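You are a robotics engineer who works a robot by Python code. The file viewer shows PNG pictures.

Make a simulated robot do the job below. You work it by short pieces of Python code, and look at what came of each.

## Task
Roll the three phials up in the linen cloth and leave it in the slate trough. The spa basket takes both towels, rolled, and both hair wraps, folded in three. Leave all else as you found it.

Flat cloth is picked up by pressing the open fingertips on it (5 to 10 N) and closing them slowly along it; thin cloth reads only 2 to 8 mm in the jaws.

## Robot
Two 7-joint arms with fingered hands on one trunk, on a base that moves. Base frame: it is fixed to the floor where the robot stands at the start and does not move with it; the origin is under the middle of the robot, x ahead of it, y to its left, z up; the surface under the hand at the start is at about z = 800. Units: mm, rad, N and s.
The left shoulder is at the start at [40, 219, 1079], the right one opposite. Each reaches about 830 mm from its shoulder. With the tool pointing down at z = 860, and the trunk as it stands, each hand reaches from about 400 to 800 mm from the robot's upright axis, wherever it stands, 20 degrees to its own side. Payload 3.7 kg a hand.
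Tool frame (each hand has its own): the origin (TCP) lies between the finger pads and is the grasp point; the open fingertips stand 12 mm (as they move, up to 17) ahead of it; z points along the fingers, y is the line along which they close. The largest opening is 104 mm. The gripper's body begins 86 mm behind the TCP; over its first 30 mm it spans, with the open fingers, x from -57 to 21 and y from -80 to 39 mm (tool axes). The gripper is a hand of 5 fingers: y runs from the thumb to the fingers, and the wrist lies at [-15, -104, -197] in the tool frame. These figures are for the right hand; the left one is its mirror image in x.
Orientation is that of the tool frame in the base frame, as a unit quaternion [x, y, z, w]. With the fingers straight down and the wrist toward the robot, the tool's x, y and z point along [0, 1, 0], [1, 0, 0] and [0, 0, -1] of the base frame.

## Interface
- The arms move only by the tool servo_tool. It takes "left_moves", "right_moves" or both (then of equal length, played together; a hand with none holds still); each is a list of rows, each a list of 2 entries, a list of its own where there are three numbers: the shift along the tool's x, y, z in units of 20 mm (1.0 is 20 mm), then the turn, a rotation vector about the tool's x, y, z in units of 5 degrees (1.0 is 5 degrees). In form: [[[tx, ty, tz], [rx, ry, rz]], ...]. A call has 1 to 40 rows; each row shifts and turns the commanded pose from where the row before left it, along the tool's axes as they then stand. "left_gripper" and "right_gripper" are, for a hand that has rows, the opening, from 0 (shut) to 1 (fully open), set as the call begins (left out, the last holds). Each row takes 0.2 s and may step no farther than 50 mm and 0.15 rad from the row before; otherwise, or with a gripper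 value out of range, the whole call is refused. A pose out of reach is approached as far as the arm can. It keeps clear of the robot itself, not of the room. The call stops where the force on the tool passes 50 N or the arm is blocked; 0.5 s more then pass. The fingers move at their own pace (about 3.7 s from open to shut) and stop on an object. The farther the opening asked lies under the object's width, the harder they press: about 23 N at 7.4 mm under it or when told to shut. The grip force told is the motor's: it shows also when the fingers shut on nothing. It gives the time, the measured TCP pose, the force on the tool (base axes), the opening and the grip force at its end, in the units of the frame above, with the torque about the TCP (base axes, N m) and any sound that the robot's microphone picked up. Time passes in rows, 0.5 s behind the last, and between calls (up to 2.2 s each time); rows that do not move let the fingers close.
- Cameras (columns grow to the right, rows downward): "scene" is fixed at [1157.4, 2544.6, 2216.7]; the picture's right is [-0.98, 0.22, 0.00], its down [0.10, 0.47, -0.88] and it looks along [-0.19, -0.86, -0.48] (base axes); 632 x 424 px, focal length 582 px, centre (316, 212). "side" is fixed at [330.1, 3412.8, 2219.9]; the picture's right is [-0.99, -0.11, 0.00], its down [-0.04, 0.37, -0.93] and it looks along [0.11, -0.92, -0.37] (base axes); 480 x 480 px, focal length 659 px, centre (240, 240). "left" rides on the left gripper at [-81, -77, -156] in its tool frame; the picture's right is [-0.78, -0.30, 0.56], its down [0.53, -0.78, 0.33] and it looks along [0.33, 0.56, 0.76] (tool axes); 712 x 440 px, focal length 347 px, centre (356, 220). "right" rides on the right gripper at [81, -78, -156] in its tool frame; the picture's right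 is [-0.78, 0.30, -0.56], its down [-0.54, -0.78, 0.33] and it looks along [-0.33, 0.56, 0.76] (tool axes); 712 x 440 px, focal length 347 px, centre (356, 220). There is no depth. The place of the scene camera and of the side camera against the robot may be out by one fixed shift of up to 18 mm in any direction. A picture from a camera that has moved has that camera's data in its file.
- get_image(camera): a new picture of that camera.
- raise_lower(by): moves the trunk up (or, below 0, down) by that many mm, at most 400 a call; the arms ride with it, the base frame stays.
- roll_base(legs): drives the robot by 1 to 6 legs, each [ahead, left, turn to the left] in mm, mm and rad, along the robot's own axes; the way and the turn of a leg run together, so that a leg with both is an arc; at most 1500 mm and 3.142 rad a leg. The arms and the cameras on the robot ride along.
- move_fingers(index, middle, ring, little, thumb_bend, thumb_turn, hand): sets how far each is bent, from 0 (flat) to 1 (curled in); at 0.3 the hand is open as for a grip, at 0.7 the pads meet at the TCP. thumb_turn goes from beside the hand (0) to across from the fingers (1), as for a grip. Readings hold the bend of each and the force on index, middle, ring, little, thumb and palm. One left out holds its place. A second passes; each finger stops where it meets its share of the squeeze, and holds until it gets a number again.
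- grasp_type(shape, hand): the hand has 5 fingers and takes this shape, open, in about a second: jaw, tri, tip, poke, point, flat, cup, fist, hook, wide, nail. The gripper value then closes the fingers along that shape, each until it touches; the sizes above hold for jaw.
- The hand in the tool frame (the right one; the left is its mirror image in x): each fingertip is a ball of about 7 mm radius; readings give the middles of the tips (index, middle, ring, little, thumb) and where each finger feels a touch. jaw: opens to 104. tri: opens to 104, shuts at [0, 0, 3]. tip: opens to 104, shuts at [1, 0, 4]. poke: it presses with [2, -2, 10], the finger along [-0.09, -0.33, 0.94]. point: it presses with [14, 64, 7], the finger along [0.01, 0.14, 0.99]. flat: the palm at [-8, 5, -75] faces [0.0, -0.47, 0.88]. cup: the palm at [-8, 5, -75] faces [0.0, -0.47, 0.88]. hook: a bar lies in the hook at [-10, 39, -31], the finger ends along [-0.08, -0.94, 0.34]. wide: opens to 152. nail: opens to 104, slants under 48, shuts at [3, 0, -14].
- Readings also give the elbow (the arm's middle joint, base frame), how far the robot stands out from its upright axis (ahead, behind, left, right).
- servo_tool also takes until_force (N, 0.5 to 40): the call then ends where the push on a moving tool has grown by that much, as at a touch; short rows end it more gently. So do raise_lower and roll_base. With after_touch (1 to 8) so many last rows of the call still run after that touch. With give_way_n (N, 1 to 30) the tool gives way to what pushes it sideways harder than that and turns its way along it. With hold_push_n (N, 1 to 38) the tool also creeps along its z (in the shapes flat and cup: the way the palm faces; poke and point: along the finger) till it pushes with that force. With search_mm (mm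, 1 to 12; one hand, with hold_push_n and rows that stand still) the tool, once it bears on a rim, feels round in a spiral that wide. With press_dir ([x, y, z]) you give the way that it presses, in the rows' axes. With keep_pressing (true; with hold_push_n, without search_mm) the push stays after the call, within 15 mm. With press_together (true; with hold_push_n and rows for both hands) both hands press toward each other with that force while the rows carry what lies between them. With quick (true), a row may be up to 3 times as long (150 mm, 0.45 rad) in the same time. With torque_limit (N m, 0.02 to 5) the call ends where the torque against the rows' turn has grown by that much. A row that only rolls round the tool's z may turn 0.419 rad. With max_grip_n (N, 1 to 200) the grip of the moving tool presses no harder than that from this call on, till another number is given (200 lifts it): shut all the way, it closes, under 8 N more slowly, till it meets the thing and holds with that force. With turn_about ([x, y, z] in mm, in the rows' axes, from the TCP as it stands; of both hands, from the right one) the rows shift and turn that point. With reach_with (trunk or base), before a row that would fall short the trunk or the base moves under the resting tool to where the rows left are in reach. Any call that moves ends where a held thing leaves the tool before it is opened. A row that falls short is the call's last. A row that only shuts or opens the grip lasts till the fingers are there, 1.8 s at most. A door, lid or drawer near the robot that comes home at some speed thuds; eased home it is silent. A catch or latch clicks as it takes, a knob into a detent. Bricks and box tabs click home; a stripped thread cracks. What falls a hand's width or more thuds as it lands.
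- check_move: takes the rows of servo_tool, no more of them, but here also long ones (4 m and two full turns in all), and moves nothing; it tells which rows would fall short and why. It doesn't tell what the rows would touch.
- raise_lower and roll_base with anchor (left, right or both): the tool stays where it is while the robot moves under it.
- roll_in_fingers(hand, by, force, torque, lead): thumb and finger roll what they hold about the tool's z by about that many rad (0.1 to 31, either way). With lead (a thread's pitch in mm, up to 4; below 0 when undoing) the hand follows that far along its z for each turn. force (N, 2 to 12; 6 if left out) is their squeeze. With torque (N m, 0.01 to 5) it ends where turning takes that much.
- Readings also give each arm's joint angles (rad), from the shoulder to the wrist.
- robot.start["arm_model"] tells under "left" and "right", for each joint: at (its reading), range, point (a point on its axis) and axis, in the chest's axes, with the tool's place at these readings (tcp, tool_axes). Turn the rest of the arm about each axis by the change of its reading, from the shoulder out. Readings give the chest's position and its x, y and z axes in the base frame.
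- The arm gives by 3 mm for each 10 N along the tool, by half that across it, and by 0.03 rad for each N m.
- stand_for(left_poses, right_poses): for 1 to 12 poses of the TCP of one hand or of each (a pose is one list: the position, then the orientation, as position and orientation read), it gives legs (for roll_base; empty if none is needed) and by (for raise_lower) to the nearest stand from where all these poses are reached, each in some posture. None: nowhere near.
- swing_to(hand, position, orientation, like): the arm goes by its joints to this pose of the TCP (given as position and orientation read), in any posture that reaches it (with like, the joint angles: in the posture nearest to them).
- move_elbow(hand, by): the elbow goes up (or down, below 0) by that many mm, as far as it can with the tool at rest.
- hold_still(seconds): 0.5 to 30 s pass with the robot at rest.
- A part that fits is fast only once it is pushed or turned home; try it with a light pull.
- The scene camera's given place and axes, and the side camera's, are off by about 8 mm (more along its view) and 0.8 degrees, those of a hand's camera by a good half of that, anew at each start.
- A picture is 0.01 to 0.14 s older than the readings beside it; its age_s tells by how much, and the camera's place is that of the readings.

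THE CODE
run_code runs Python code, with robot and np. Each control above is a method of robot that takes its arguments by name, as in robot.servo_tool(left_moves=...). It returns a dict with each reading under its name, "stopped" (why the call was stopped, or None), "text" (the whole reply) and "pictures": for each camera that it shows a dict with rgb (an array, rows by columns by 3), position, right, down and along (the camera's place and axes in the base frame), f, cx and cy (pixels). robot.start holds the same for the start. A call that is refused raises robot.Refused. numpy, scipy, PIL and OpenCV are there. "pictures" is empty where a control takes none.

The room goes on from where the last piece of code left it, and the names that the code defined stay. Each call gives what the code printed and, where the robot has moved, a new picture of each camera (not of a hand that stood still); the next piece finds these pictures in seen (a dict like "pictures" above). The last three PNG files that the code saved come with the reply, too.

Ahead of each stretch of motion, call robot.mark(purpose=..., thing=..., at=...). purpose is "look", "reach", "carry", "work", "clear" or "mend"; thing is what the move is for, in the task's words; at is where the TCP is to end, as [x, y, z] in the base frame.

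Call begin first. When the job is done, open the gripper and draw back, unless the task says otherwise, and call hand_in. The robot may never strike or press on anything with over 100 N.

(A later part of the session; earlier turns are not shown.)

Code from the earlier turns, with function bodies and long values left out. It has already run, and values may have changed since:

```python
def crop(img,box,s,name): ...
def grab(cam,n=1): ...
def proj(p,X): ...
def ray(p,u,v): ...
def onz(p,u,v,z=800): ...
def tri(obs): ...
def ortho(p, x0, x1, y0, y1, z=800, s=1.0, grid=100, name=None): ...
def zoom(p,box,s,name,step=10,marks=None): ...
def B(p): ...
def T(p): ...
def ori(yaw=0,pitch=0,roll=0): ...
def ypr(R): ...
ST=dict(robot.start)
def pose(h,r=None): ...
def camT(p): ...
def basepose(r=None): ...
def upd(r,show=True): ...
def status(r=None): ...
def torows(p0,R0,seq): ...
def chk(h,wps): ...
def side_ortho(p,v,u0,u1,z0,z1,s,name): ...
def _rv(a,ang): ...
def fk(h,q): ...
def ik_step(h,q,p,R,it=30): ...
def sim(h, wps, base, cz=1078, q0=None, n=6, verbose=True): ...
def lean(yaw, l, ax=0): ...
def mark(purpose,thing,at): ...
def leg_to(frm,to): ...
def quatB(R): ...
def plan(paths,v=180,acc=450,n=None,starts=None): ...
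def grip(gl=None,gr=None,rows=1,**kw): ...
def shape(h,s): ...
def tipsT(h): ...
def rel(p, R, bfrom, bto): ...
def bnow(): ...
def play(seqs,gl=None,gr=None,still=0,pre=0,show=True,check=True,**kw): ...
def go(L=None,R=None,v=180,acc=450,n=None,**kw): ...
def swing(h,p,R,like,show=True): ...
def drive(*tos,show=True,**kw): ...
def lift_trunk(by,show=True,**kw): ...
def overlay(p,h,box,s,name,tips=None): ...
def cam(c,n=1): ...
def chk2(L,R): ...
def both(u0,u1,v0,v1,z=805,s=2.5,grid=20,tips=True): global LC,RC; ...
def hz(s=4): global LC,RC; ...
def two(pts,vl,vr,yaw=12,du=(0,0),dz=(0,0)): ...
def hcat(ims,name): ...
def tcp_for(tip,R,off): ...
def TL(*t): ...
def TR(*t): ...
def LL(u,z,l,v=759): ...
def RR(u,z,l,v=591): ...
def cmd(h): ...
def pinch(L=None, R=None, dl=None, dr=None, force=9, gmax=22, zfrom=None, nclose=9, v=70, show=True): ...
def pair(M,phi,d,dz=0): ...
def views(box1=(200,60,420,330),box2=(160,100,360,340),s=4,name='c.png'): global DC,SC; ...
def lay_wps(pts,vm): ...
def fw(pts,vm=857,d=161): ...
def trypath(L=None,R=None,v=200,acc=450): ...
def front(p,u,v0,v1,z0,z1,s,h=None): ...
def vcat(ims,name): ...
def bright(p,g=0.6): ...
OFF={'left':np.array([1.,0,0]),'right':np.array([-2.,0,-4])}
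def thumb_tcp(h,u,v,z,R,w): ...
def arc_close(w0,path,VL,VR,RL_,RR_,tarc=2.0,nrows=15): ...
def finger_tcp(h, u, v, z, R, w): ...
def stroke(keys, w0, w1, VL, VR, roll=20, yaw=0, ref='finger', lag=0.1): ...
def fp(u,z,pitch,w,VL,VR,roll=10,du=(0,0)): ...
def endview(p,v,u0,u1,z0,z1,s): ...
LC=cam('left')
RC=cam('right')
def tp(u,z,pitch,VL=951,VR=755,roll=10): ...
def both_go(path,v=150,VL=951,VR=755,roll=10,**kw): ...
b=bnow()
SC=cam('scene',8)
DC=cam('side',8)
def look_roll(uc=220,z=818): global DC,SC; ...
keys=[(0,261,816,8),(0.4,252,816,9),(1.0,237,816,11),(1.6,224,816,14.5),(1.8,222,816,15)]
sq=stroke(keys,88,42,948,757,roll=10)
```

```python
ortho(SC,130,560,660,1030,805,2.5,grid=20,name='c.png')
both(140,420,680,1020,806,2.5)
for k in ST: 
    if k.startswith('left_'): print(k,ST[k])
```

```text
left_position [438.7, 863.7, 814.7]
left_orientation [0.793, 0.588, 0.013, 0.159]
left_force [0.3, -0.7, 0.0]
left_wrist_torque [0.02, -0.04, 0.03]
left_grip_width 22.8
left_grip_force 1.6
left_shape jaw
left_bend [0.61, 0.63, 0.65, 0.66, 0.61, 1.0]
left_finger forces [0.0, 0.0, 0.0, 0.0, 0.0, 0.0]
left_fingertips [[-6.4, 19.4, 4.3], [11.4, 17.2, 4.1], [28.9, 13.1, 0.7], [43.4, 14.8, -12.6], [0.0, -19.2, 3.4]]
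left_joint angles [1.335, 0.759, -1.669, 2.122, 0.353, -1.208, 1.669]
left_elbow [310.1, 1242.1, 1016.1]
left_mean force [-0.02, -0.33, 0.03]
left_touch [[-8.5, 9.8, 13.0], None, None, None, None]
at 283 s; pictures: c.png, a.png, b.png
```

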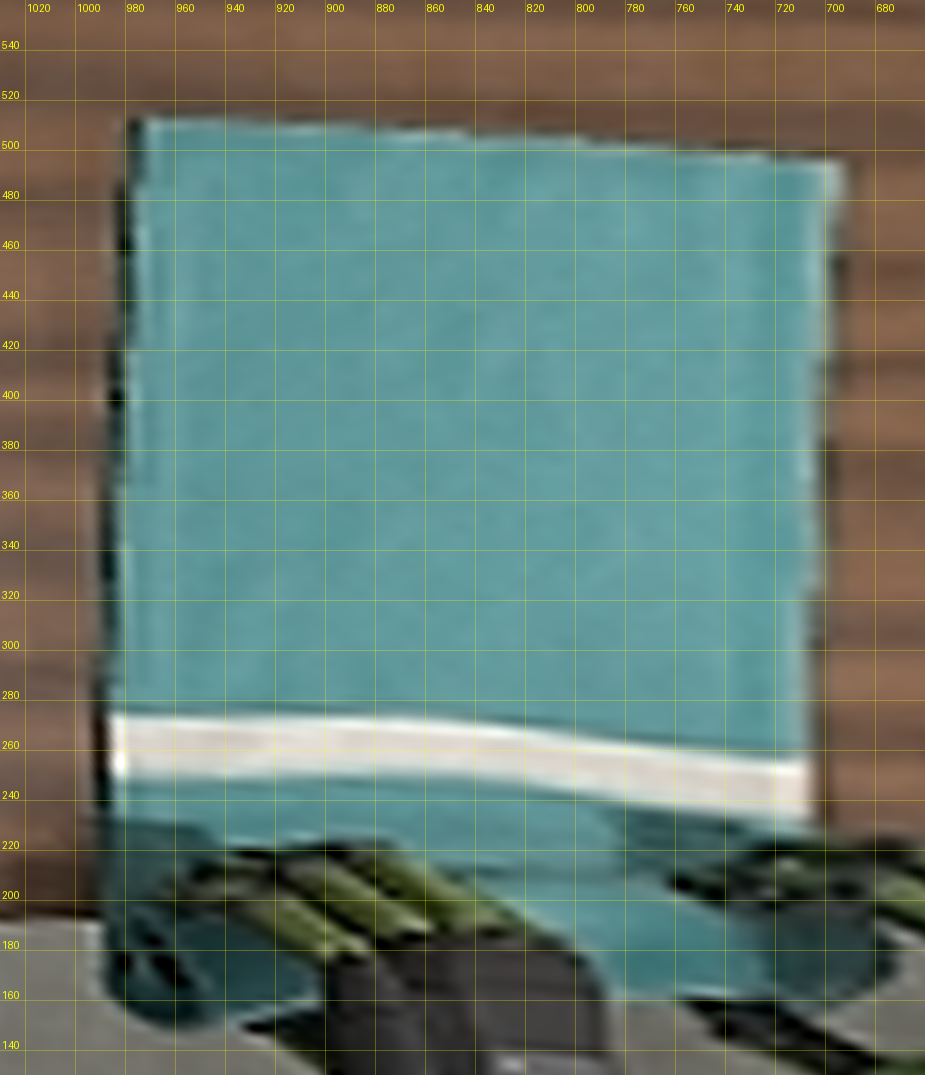

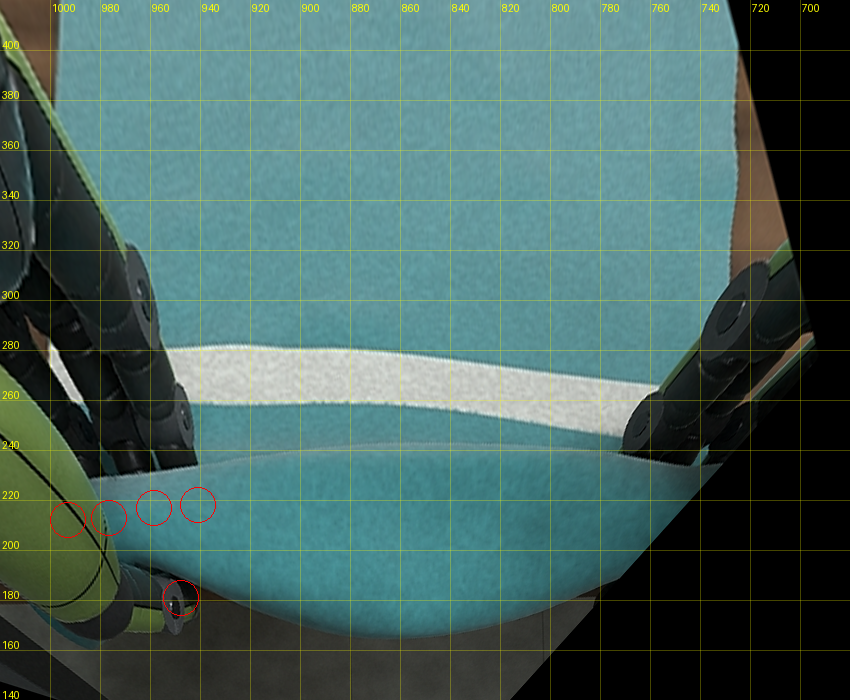

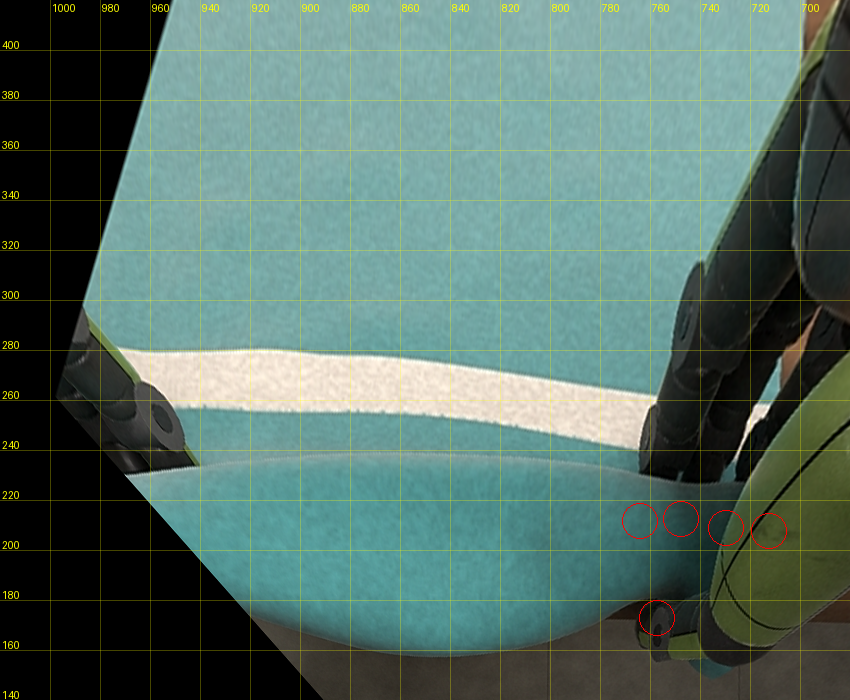

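```python
def stroke2(kL,kR,w0,w1,VL,VR,roll=10,yaw=0,ref='finger',lag=0.1):
    a=stroke(kL,w0,w1,VL,VR,roll,yaw,ref,lag); b=stroke(kR,w0,w1,VL,VR,roll,yaw,ref,lag)
    return {'left':a['left'],'right':b['right']}
mark('work','teal towel',(225,853,828))
kL=[(0,212,814,15),(0.4,218,817,6),(0.8,228,819,-8),(1.2,238,820,-20),(1.4,240,820,-22)]
kR=[(0,213,815,15),(0.4,218,818,7),(0.8,226,820,-5),(1.2,234,821,-15),(1.4,236,821,-17)]
play(stroke2(kL,kR,25,25,948,757))
print(tipsT('left'),tipsT('right'))
look_roll(215,830)
```

```text
t=284.6 stopped: None | base u,v,deg -303 858 -0.0 chest z 1074
  L [227.9 947.7 832.9] ypr [ -0.5 -21.6 -10.1] F [-0.2 -0.9 -0.6] w 22.1 gf 0.3 ff [0.0, 0.0, 0.1, 0.0, 0.1, 0.0] elb [  18. 1228. 1062.]
  R [217.6 757.7 829.6] ypr [  0.3 -17.1   9.7] F [-0.1  0.4  0.4] w 27.1 gf 0.5 ff [0.0, 0.0, 0.1, 0.0, 0.0, 0.0] elb [-11. 508. 934.]
   > left joints allow a turn about the tool's z of: [1.92, -1.745]
   > right joints allow a turn about the tool's z of: [1.92, -2.094]
[[243.5 940.3 823.4]
 [240.4 957.5 821.4]
 [236.6 975.1 822.9]
 [243.2 992.2 831.3]
 [208.8 947.2 836.9]] [[234.1 765.1 821.3]
 [234.3 748.3 819.2]
 [229.4 729.9 821.6]
 [235.1 713.3 829.1]
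 [196.5 758.1 833.3]]
at 285 s; pictures: scene, right, left, side, c.png, a.png, b.png
```

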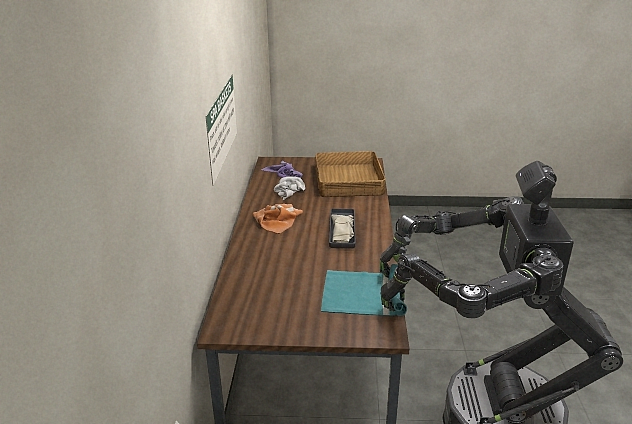

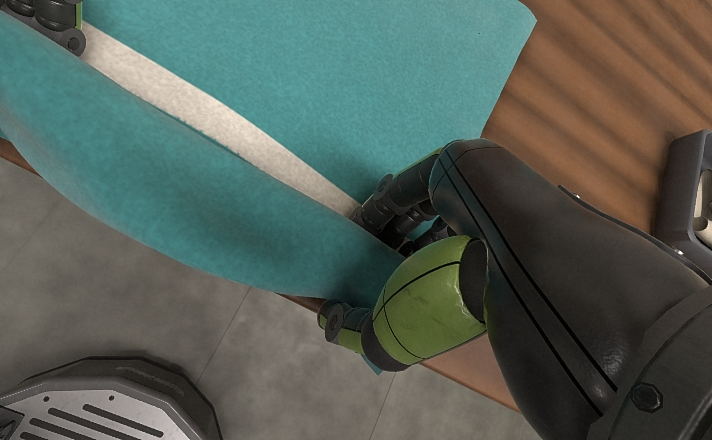

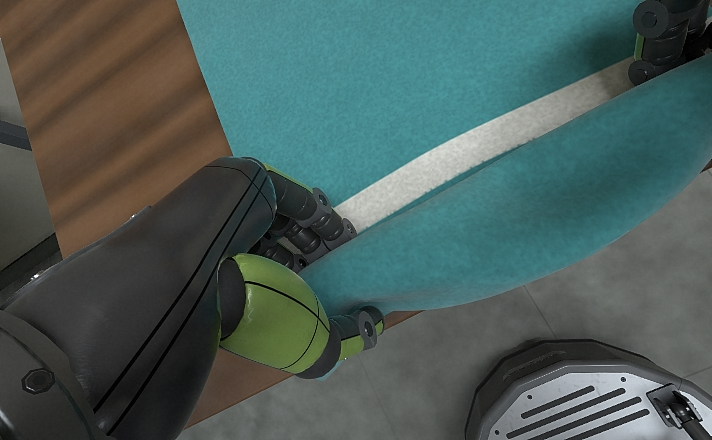

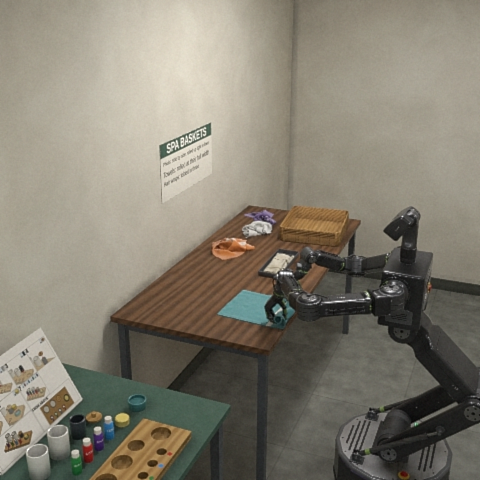

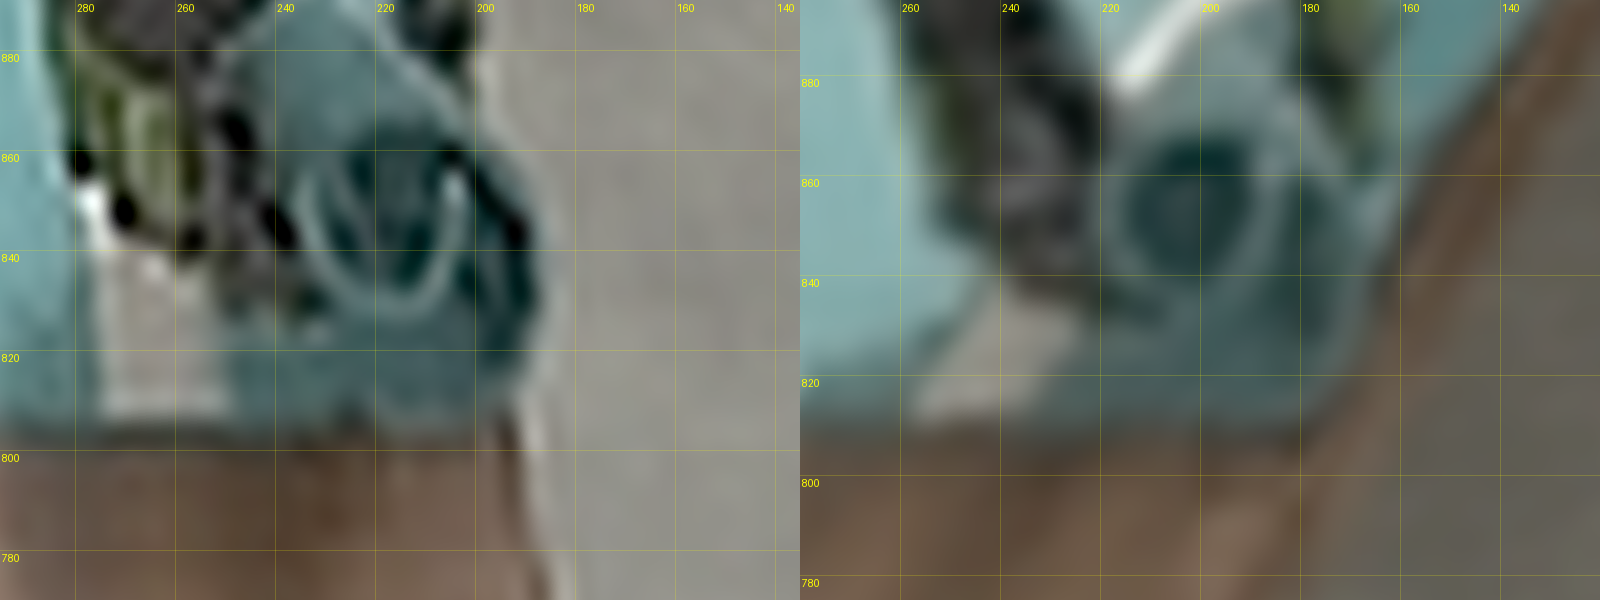

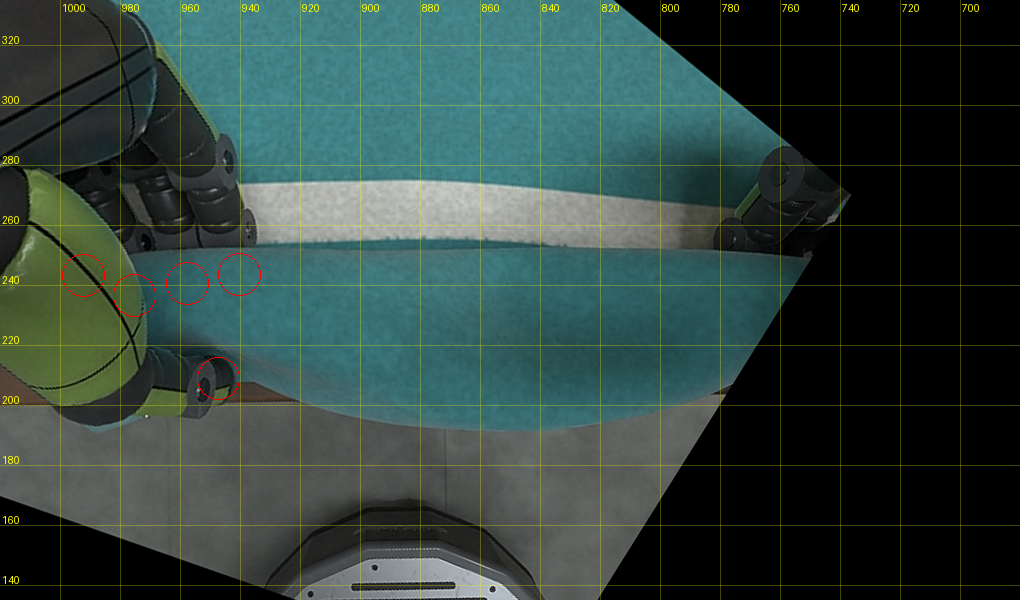

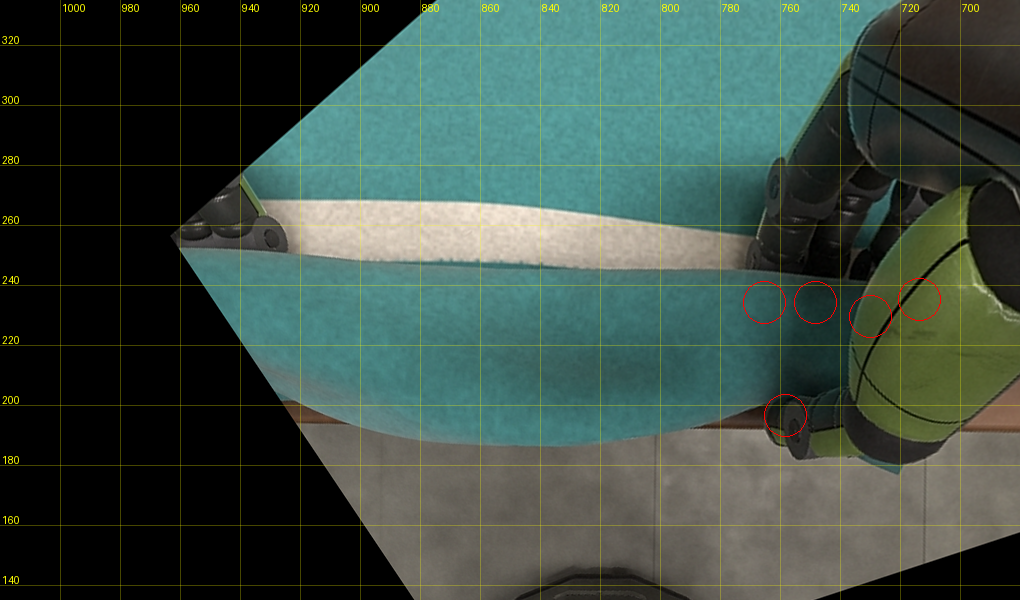

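```python
kL=[(0,204,837,-22),(0.2,207,837,-19),(0.4,210,836,-13),(0.6,211,835,-6),(1.0,211,834,6),(1.4,210,833,14),(1.8,209,833,18)]
kR=[(0,197,836,-17),(0.2,200,836,-15),(0.4,203,835,-11),(0.6,204,834,-5),(1.0,204,833,6),(1.4,203,833,14),(1.8,202,833,18)]
play(stroke2(kL,kR,25,75,948,757,ref='thumb'),gl=75/104,gr=75/104)
print(tipsT('left'),tipsT('right'))
look_roll(225,825)
```

```text
t=286.9 stopped: None | base u,v,deg -303 858 -0.0 chest z 1073
  L [256.1 948.  850. ] ypr [-0.4 18.7 -9.9] F [-0.1 -0.5 -0.4] w 73.6 gf 0.0 ff [0.0, 0.1, 0.0, 0.1, 0.1, 0.0] elb [ -11. 1269. 1039.]
  R [243.6 757.  847.3] ypr [ 0.1 17.7  9.8] F [0.1 0.2 0.8] w 75.2 gf 0.0 ff [0.1, 0.0, 0.1, 0.0, 0.0, 0.0] elb [-57. 471. 901.]
   > left joints allow a turn about the tool's z of: [1.047, -1.92]
   > right joints allow a turn about the tool's z of: [1.92, -3.84]
[[298.2 941.8 861.5]
 [300.  958.  858.4]
 [301.1 974.9 859.9]
 [297.8 991.2 871.1]
 [214.9 947.2 833.3]] [[286.4 763.5 858.5]
 [287.8 747.5 855.8]
 [288.4 729.2 856.4]
 [285.4 713.6 867.5]
 [201.6 757.2 830.9]]
at 287 s; pictures: scene, right, left, side, c.png, a.png, b.png
```

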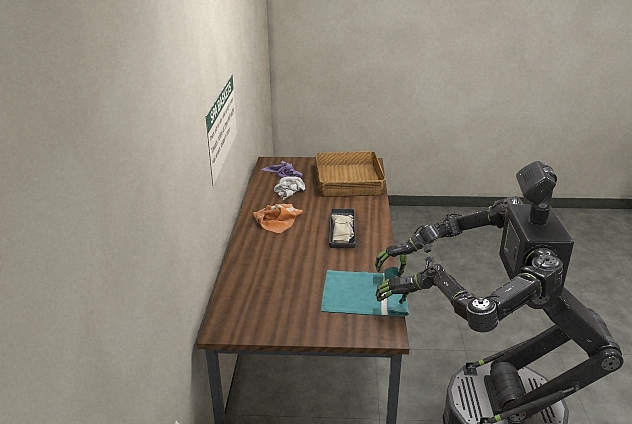

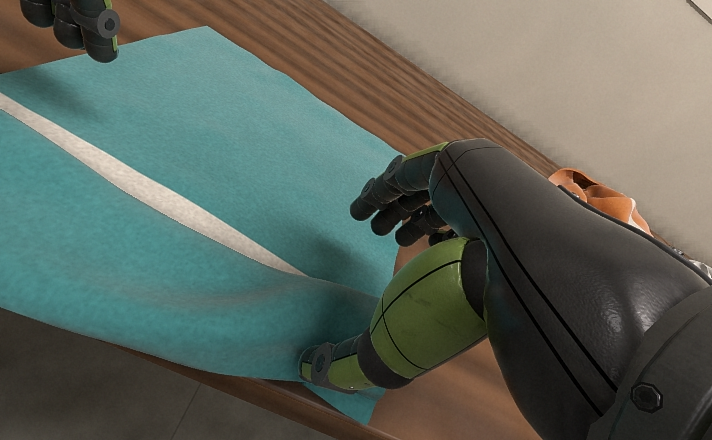

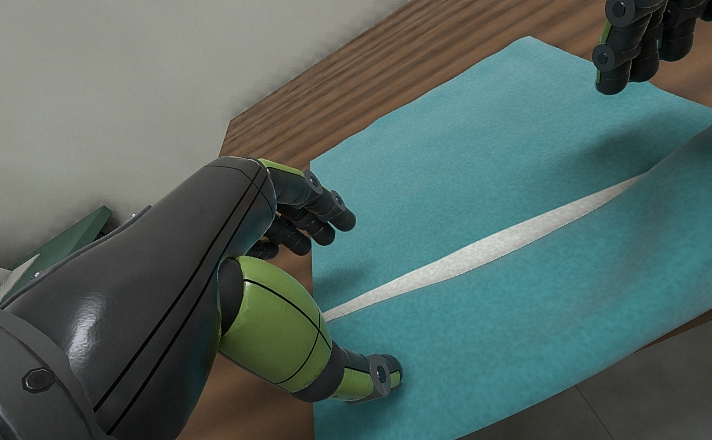

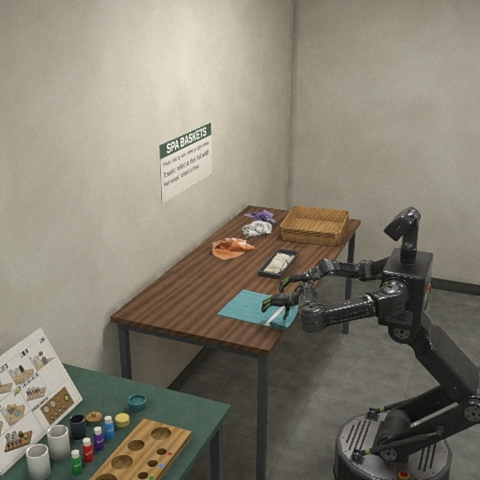

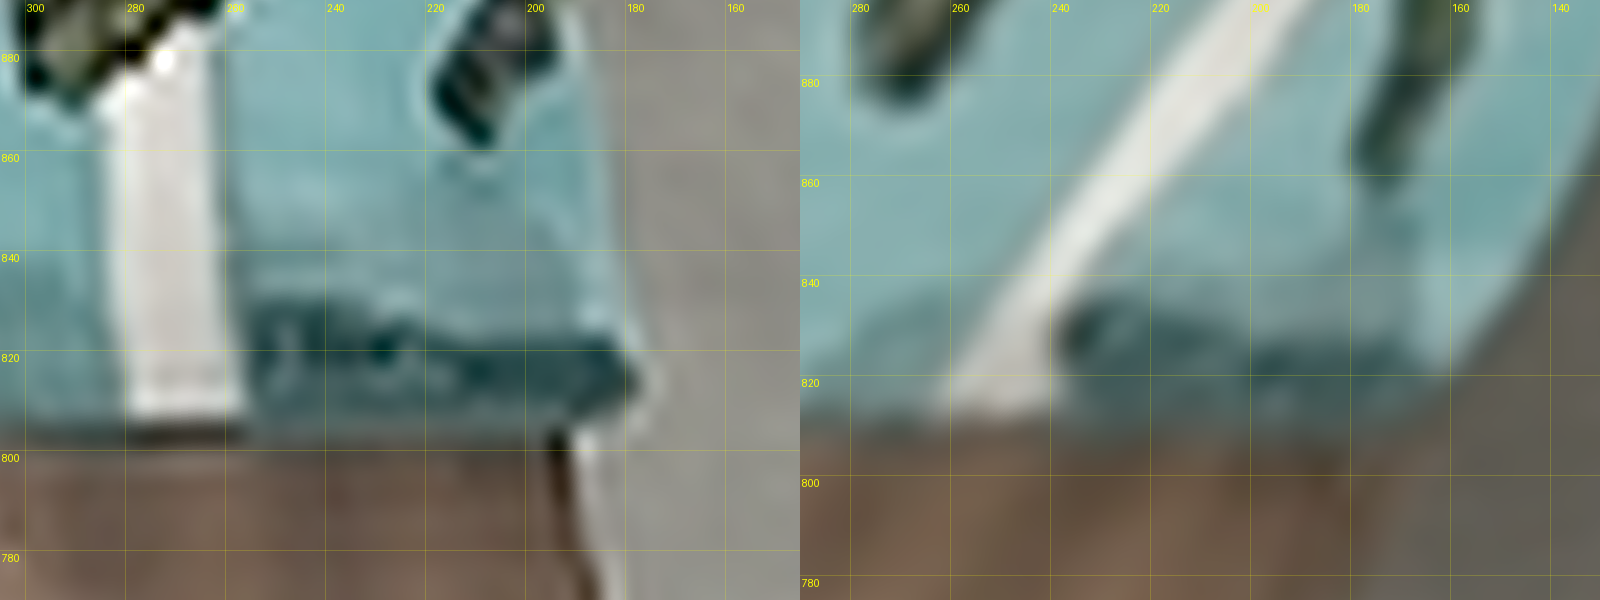

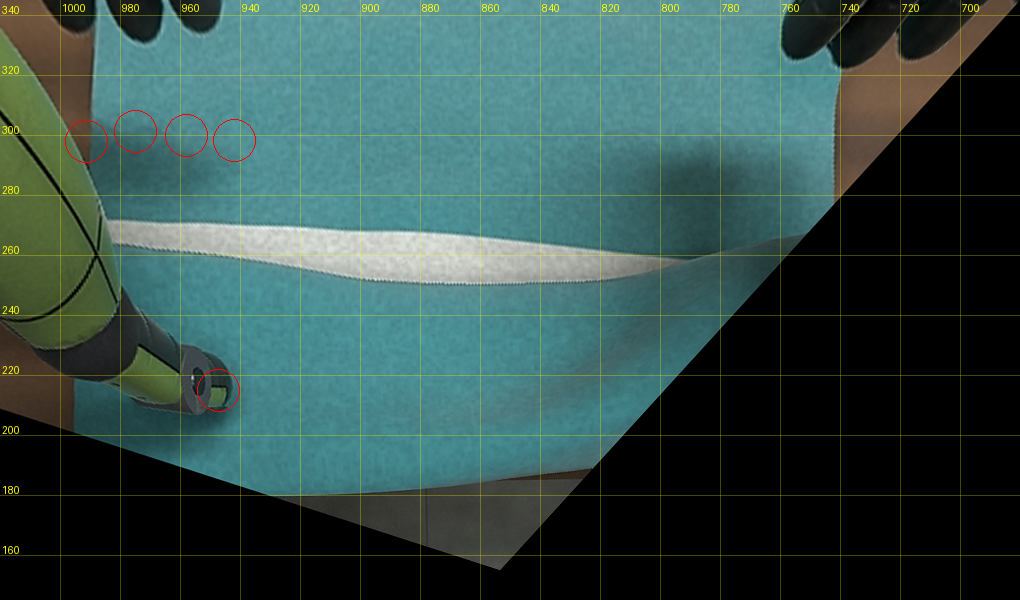

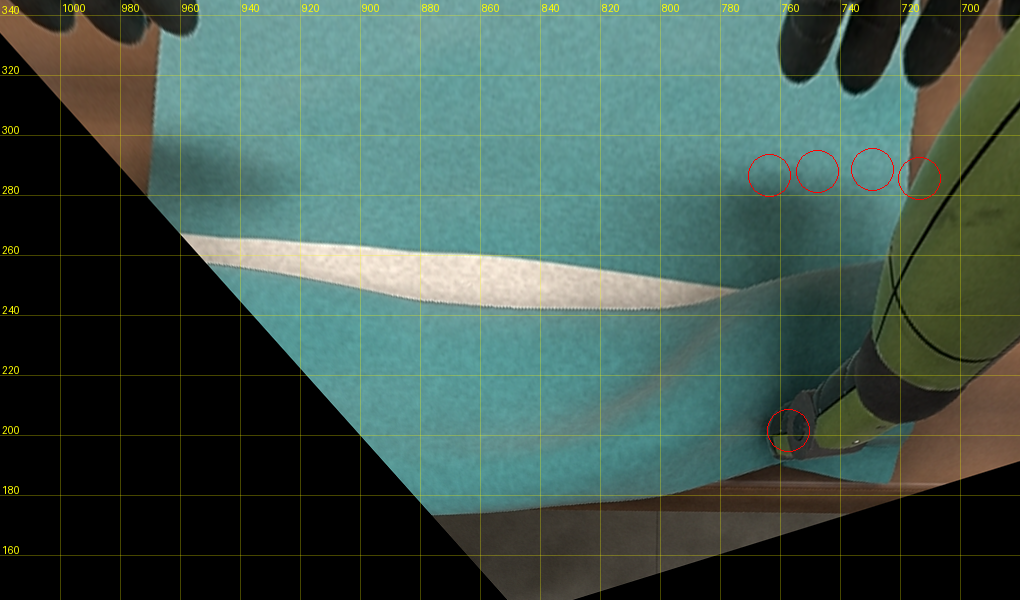

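```python
kL=[(0,209,833,18),(0.4,214,845,13),(1.0,246,849,5),(1.4,266,842,1),(1.8,270,824,-1),(2.0,270,816,-1)]
kR=[(0,202,834,18),(0.4,207,850,13),(1.0,244,856,6),(1.4,265,846,2),(1.8,268,825,1),(2.0,268,816,1)]
mark('mend','teal towel',(290,853,818))
play(stroke2(kL,kR,75,28,945,760,ref='thumb'),gl=28/104,gr=28/104)
print(tipsT('left'),tipsT('right'))
look_roll(240,815)
```

```text
t=289.4 stopped: None | base u,v,deg -303 858 -0.0 chest z 1074
  L [297.6 944.6 820.2] ypr [-0.2 -0.5 -9.9] F [ 0.7 -0.6  2.8] w 27.1 gf 0.0 ff [0.0, 0.1, 0.0, 0.0, 0.0, 0.0] elb [  17. 1227. 1048.]
  R [288.6 759.5 816.6] ypr [-0.1  1.   9.6] F [0.6 0.2 2.6] w 27.7 gf 0.2 ff [0.0, 0.0, 0.0, 0.0, 0.1, 0.0] elb [-17. 510. 922.]
   > left joints allow a turn about the tool's z of: [1.745, -1.745]
   > right joints allow a turn about the tool's z of: [1.92, -1.92]
[[318.2 937.7 817.2]
 [318.5 955.1 813.9]
 [319.9 972.3 815.1]
 [322.  988.1 824.9]
 [274.5 944.1 817.3]] [[309.6 766.1 813.3]
 [309.5 749.4 811.4]
 [310.7 731.5 812.8]
 [312.5 716.  821.9]
 [268.3 760.7 813.8]]
at 289 s; pictures: scene, right, left, side, c.png, a.png, b.png
```

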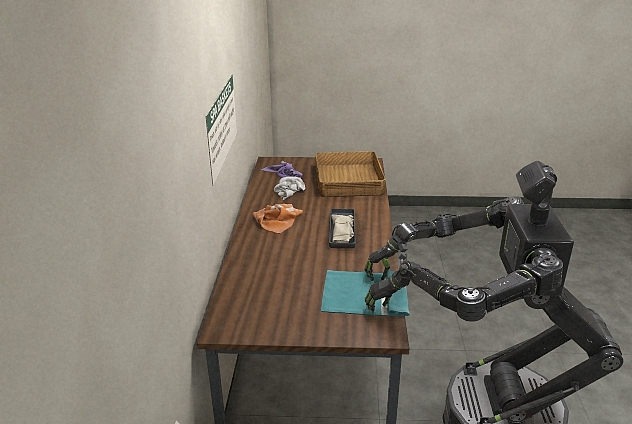

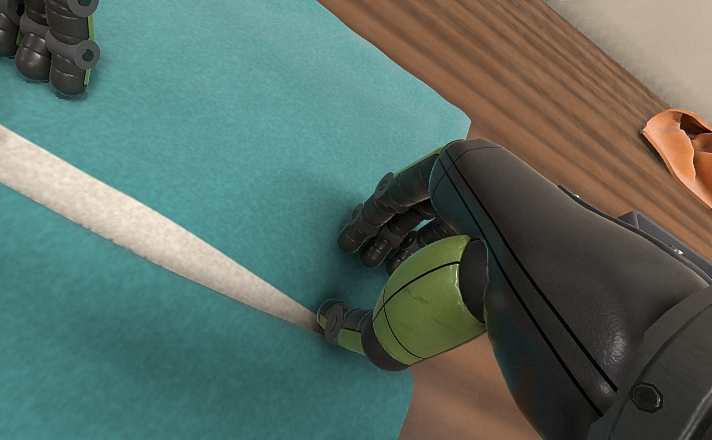

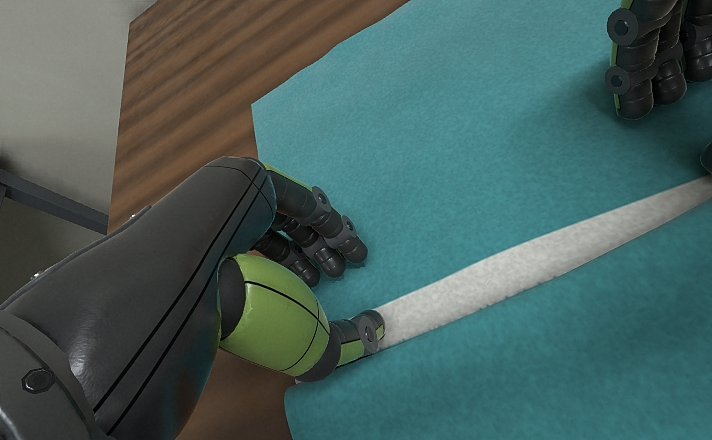

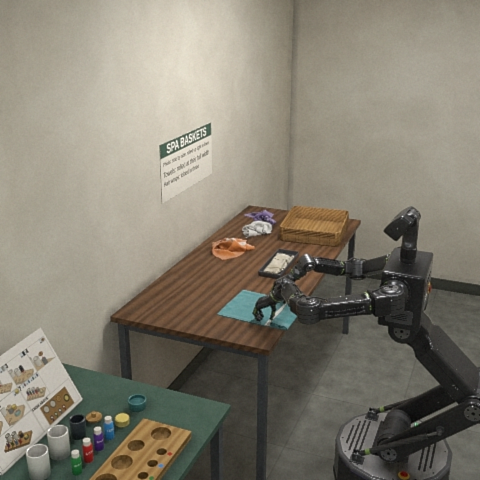

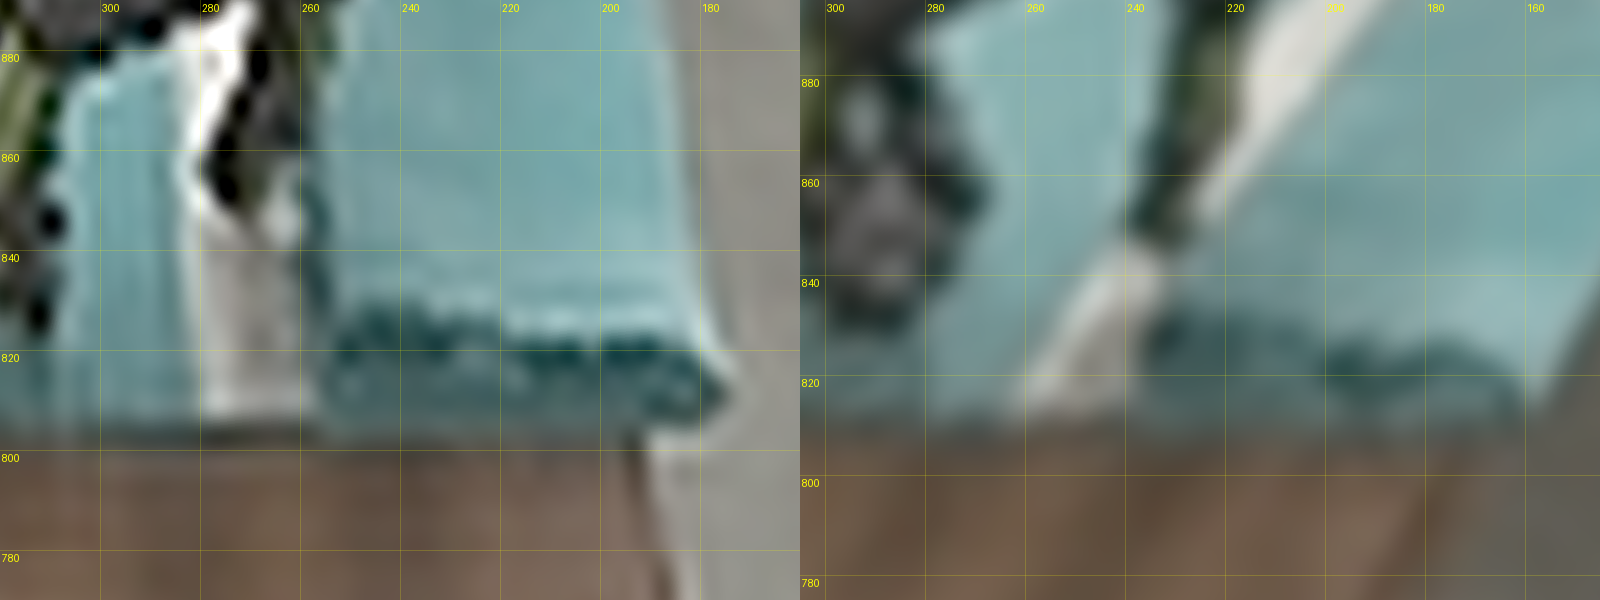

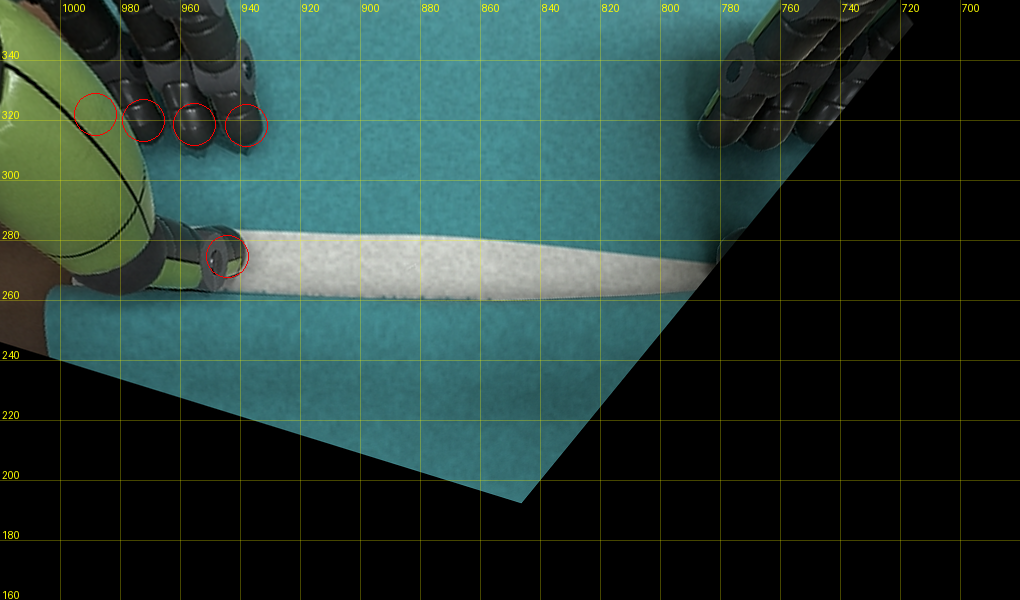

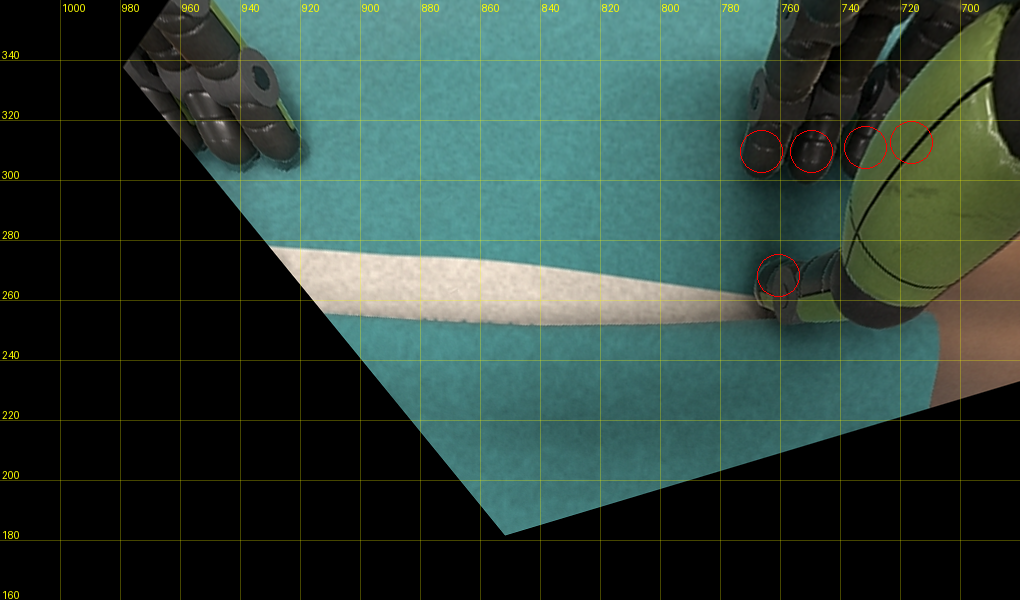

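```python
sq={'left':[],'right':[]}
pl,Rl=cmd('left');pr,Rr=cmd('right')
N=14
for k in range(1,N+1):
    t=0.2*k+0.1
    wl=min(61,28*t); wr=min(76,28*t)
    sq['left'].append((pl+[wl/2-32*wl/61,0,0],Rl)); sq['right'].append((pr+[wr/2-33*wr/76,0,0],Rr))
play(sq,gl=88/104,gr=1.0,hold_push_n=3)
print(tipsT('left'),tipsT('right'))
look_roll(240,815)
```

```text
t=293.5 stopped: None | base u,v,deg -303 858 -0.0 chest z 1074
  L [296.7 944.3 819.8] ypr [-0.2 -0.1 -9.7] F [ 1.3 -0.3  3.3] w 73.3 gf 0.4 ff [0.1, 0.0, 0.0, 0.0, 0.0, 0.0] elb [  17. 1227. 1047.]
  R [293.3 760.1 814.6] ypr [-0.1  1.   9.6] F [-1.2 -0.   3.1] w 96.0 gf 0.0 ff [0.0, 0.0, 0.0, 0.0, 0.0, 0.1] elb [-15. 513. 922.]
   > left joints allow a turn about the tool's z of: [1.745, -1.745]
   > right joints allow a turn about the tool's z of: [1.92, -1.92]
[[338.9 937.2 817.5]
 [344.9 954.4 815.1]
 [337.6 970.6 815.1]
 [338.8 988.6 824.6]
 [255.1 943.9 816.7]] [[351.3 766.1 813.5]
 [352.9 749.9 809.2]
 [352.1 733.  811.1]
 [347.8 715.  826.1]
 [232.8 760.7 812.3]]
at 305 s; pictures: scene, right, left, side, c.png, a.png, b.png
```

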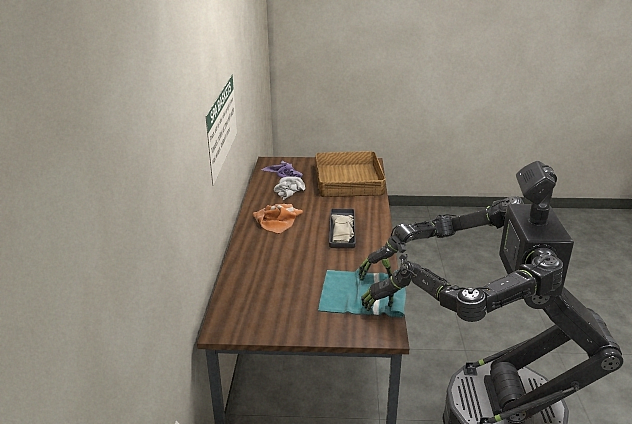

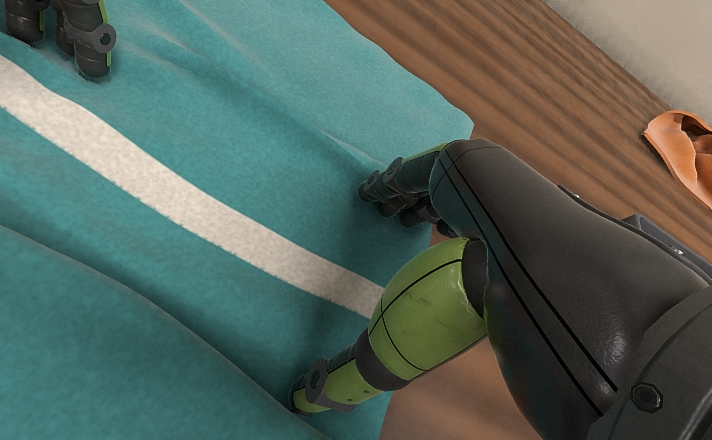

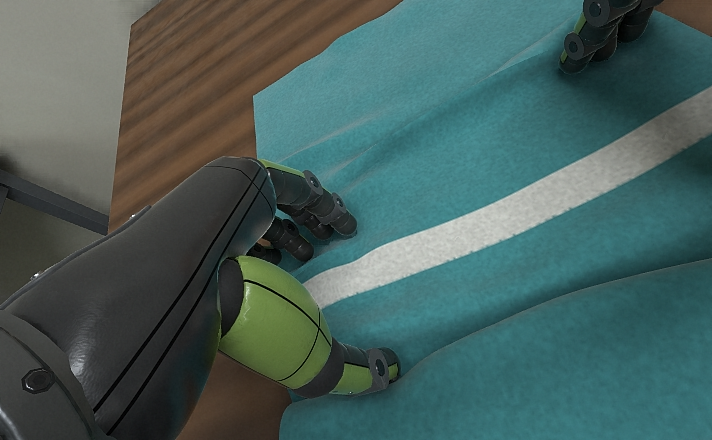

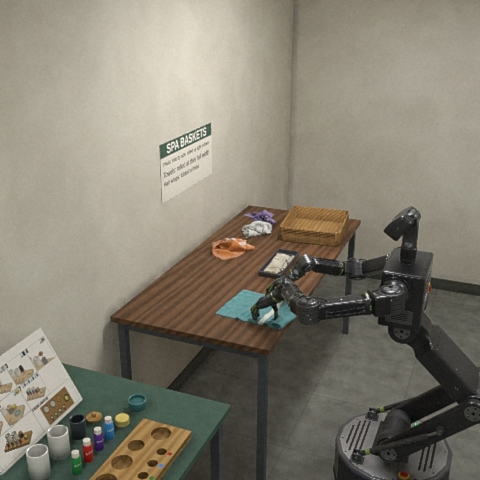

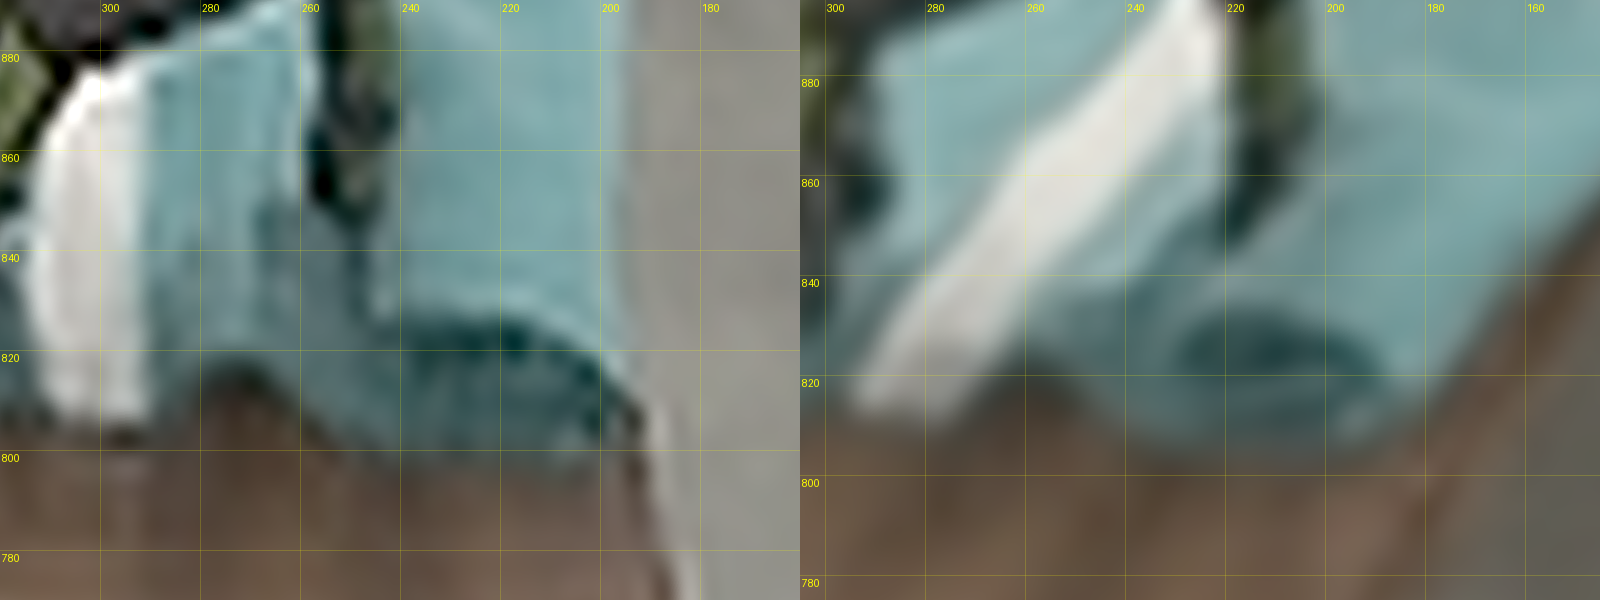

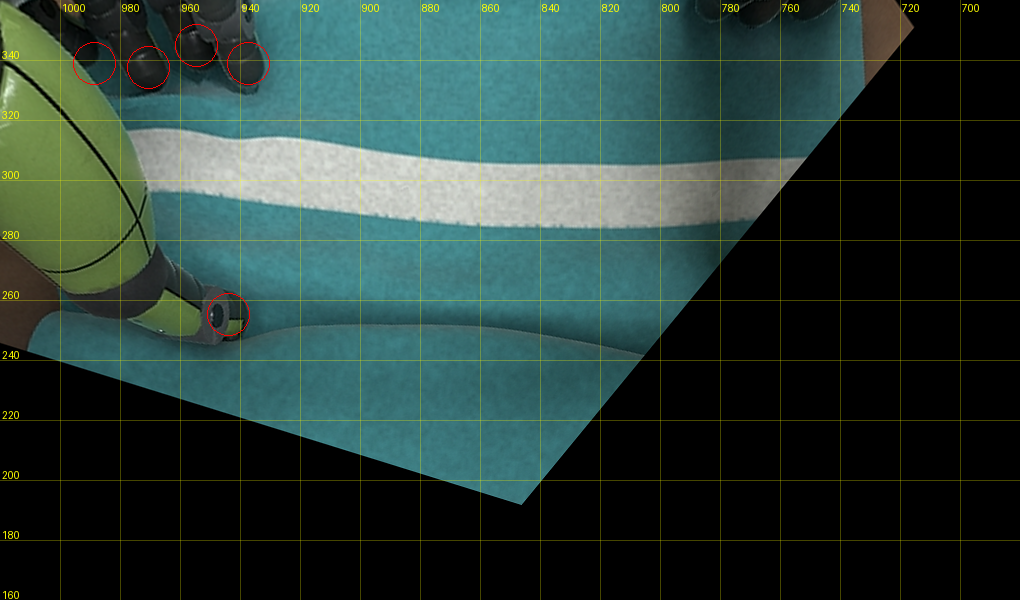

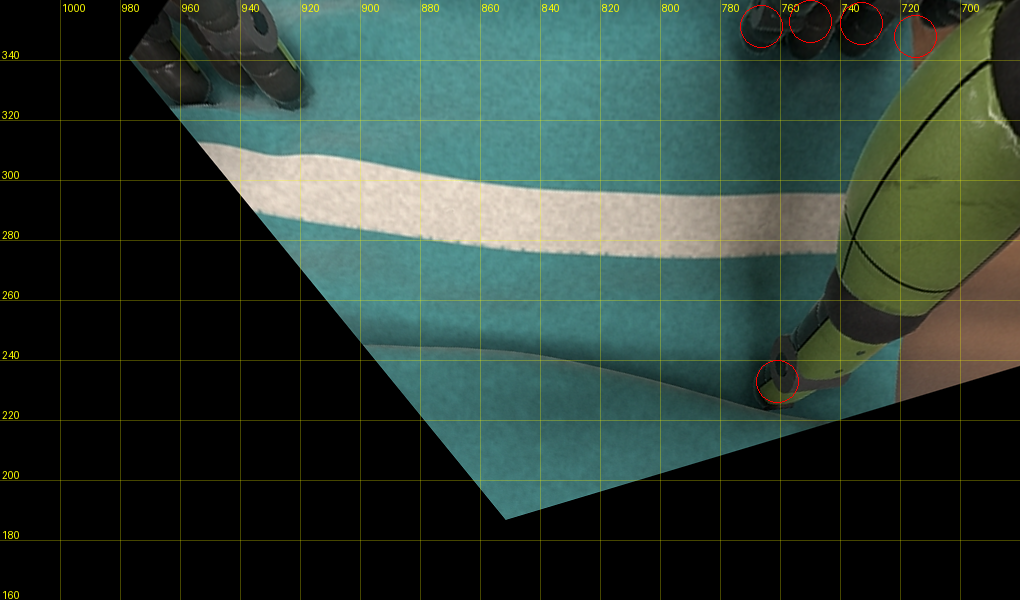

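```python
views(box1=(310,240,430,330),box2=(210,270,330,345),s=8,name='a.png')
ortho(SC,130,560,660,1030,812,2.5,grid=20,name='c.png')
hcat([zoom(LC,(0,0,712,440),1.2,None,step=0),zoom(RC,(0,0,712,440),1.2,None,step=0)],'b.png')
for k in ST: 
    if k.startswith('left_') or k.startswith('right_'): print(k,ST[k])
```

```text
left_position [532.5, 834.4, 819.8]
left_orientation [0.792, 0.605, -0.068, 0.051]
left_force [1.2, -0.6, 3.3]
left_wrist_torque [0.05, -0.18, 0.01]
left_grip_width 73.3
left_grip_force 0.4
left_shape jaw
left_bend [0.43, 0.38, 0.45, 0.46, 0.43, 0.99]
left_finger forces [0.1, 0.0, 0.0, 0.0, 0.0, 0.0]
left_fingertips [[-6.5, 42.2, 3.4], [10.9, 48.1, 2.8], [26.8, 40.8, 0.1], [42.9, 41.9, -12.3], [0.0, -41.6, 3.2]]
left_joint angles [1.477, 0.559, -1.63, 1.546, 0.963, -1.016, 1.234]
left_elbow [336.0, 1179.8, 1046.9]
right_position [481.2, 657.4, 814.6]
right_orientation [0.791, 0.606, 0.072, -0.044]
right_force [-1.2, 0.3, 3.1]
right_wrist_torque [-0.09, -0.09, -0.03]
right_grip_width 96.0
right_grip_force 0.0
right_shape jaw
right_bend [0.31, 0.3, 0.3, 0.33, 0.34, 0.97]
right_finger forces [0.0, 0.0, 0.0, 0.0, 0.0, 0.1]
right_fingertips [[5.7, 57.9, 3.1], [-11.0, 59.5, 4.7], [-27.4, 58.7, 0.0], [-42.6, 54.7, -17.9], [0.4, -60.6, 1.3]]
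right_joint angles [0.979, 0.452, -0.908, 1.58, 0.618, -1.339, 0.885]
right_elbow [119.2, 499.1, 922.0]
left_mean force [-0.02, -0.33, 0.03]
right_mean force [0.29, -0.14, 1.01]
right_touch [None, None, None, None, [-0.1, -33.9, 7.5]]
left_touch [[-8.5, 9.8, 13.0], None, None, None, None]
at 310 s; pictures: c.png, b.png
```

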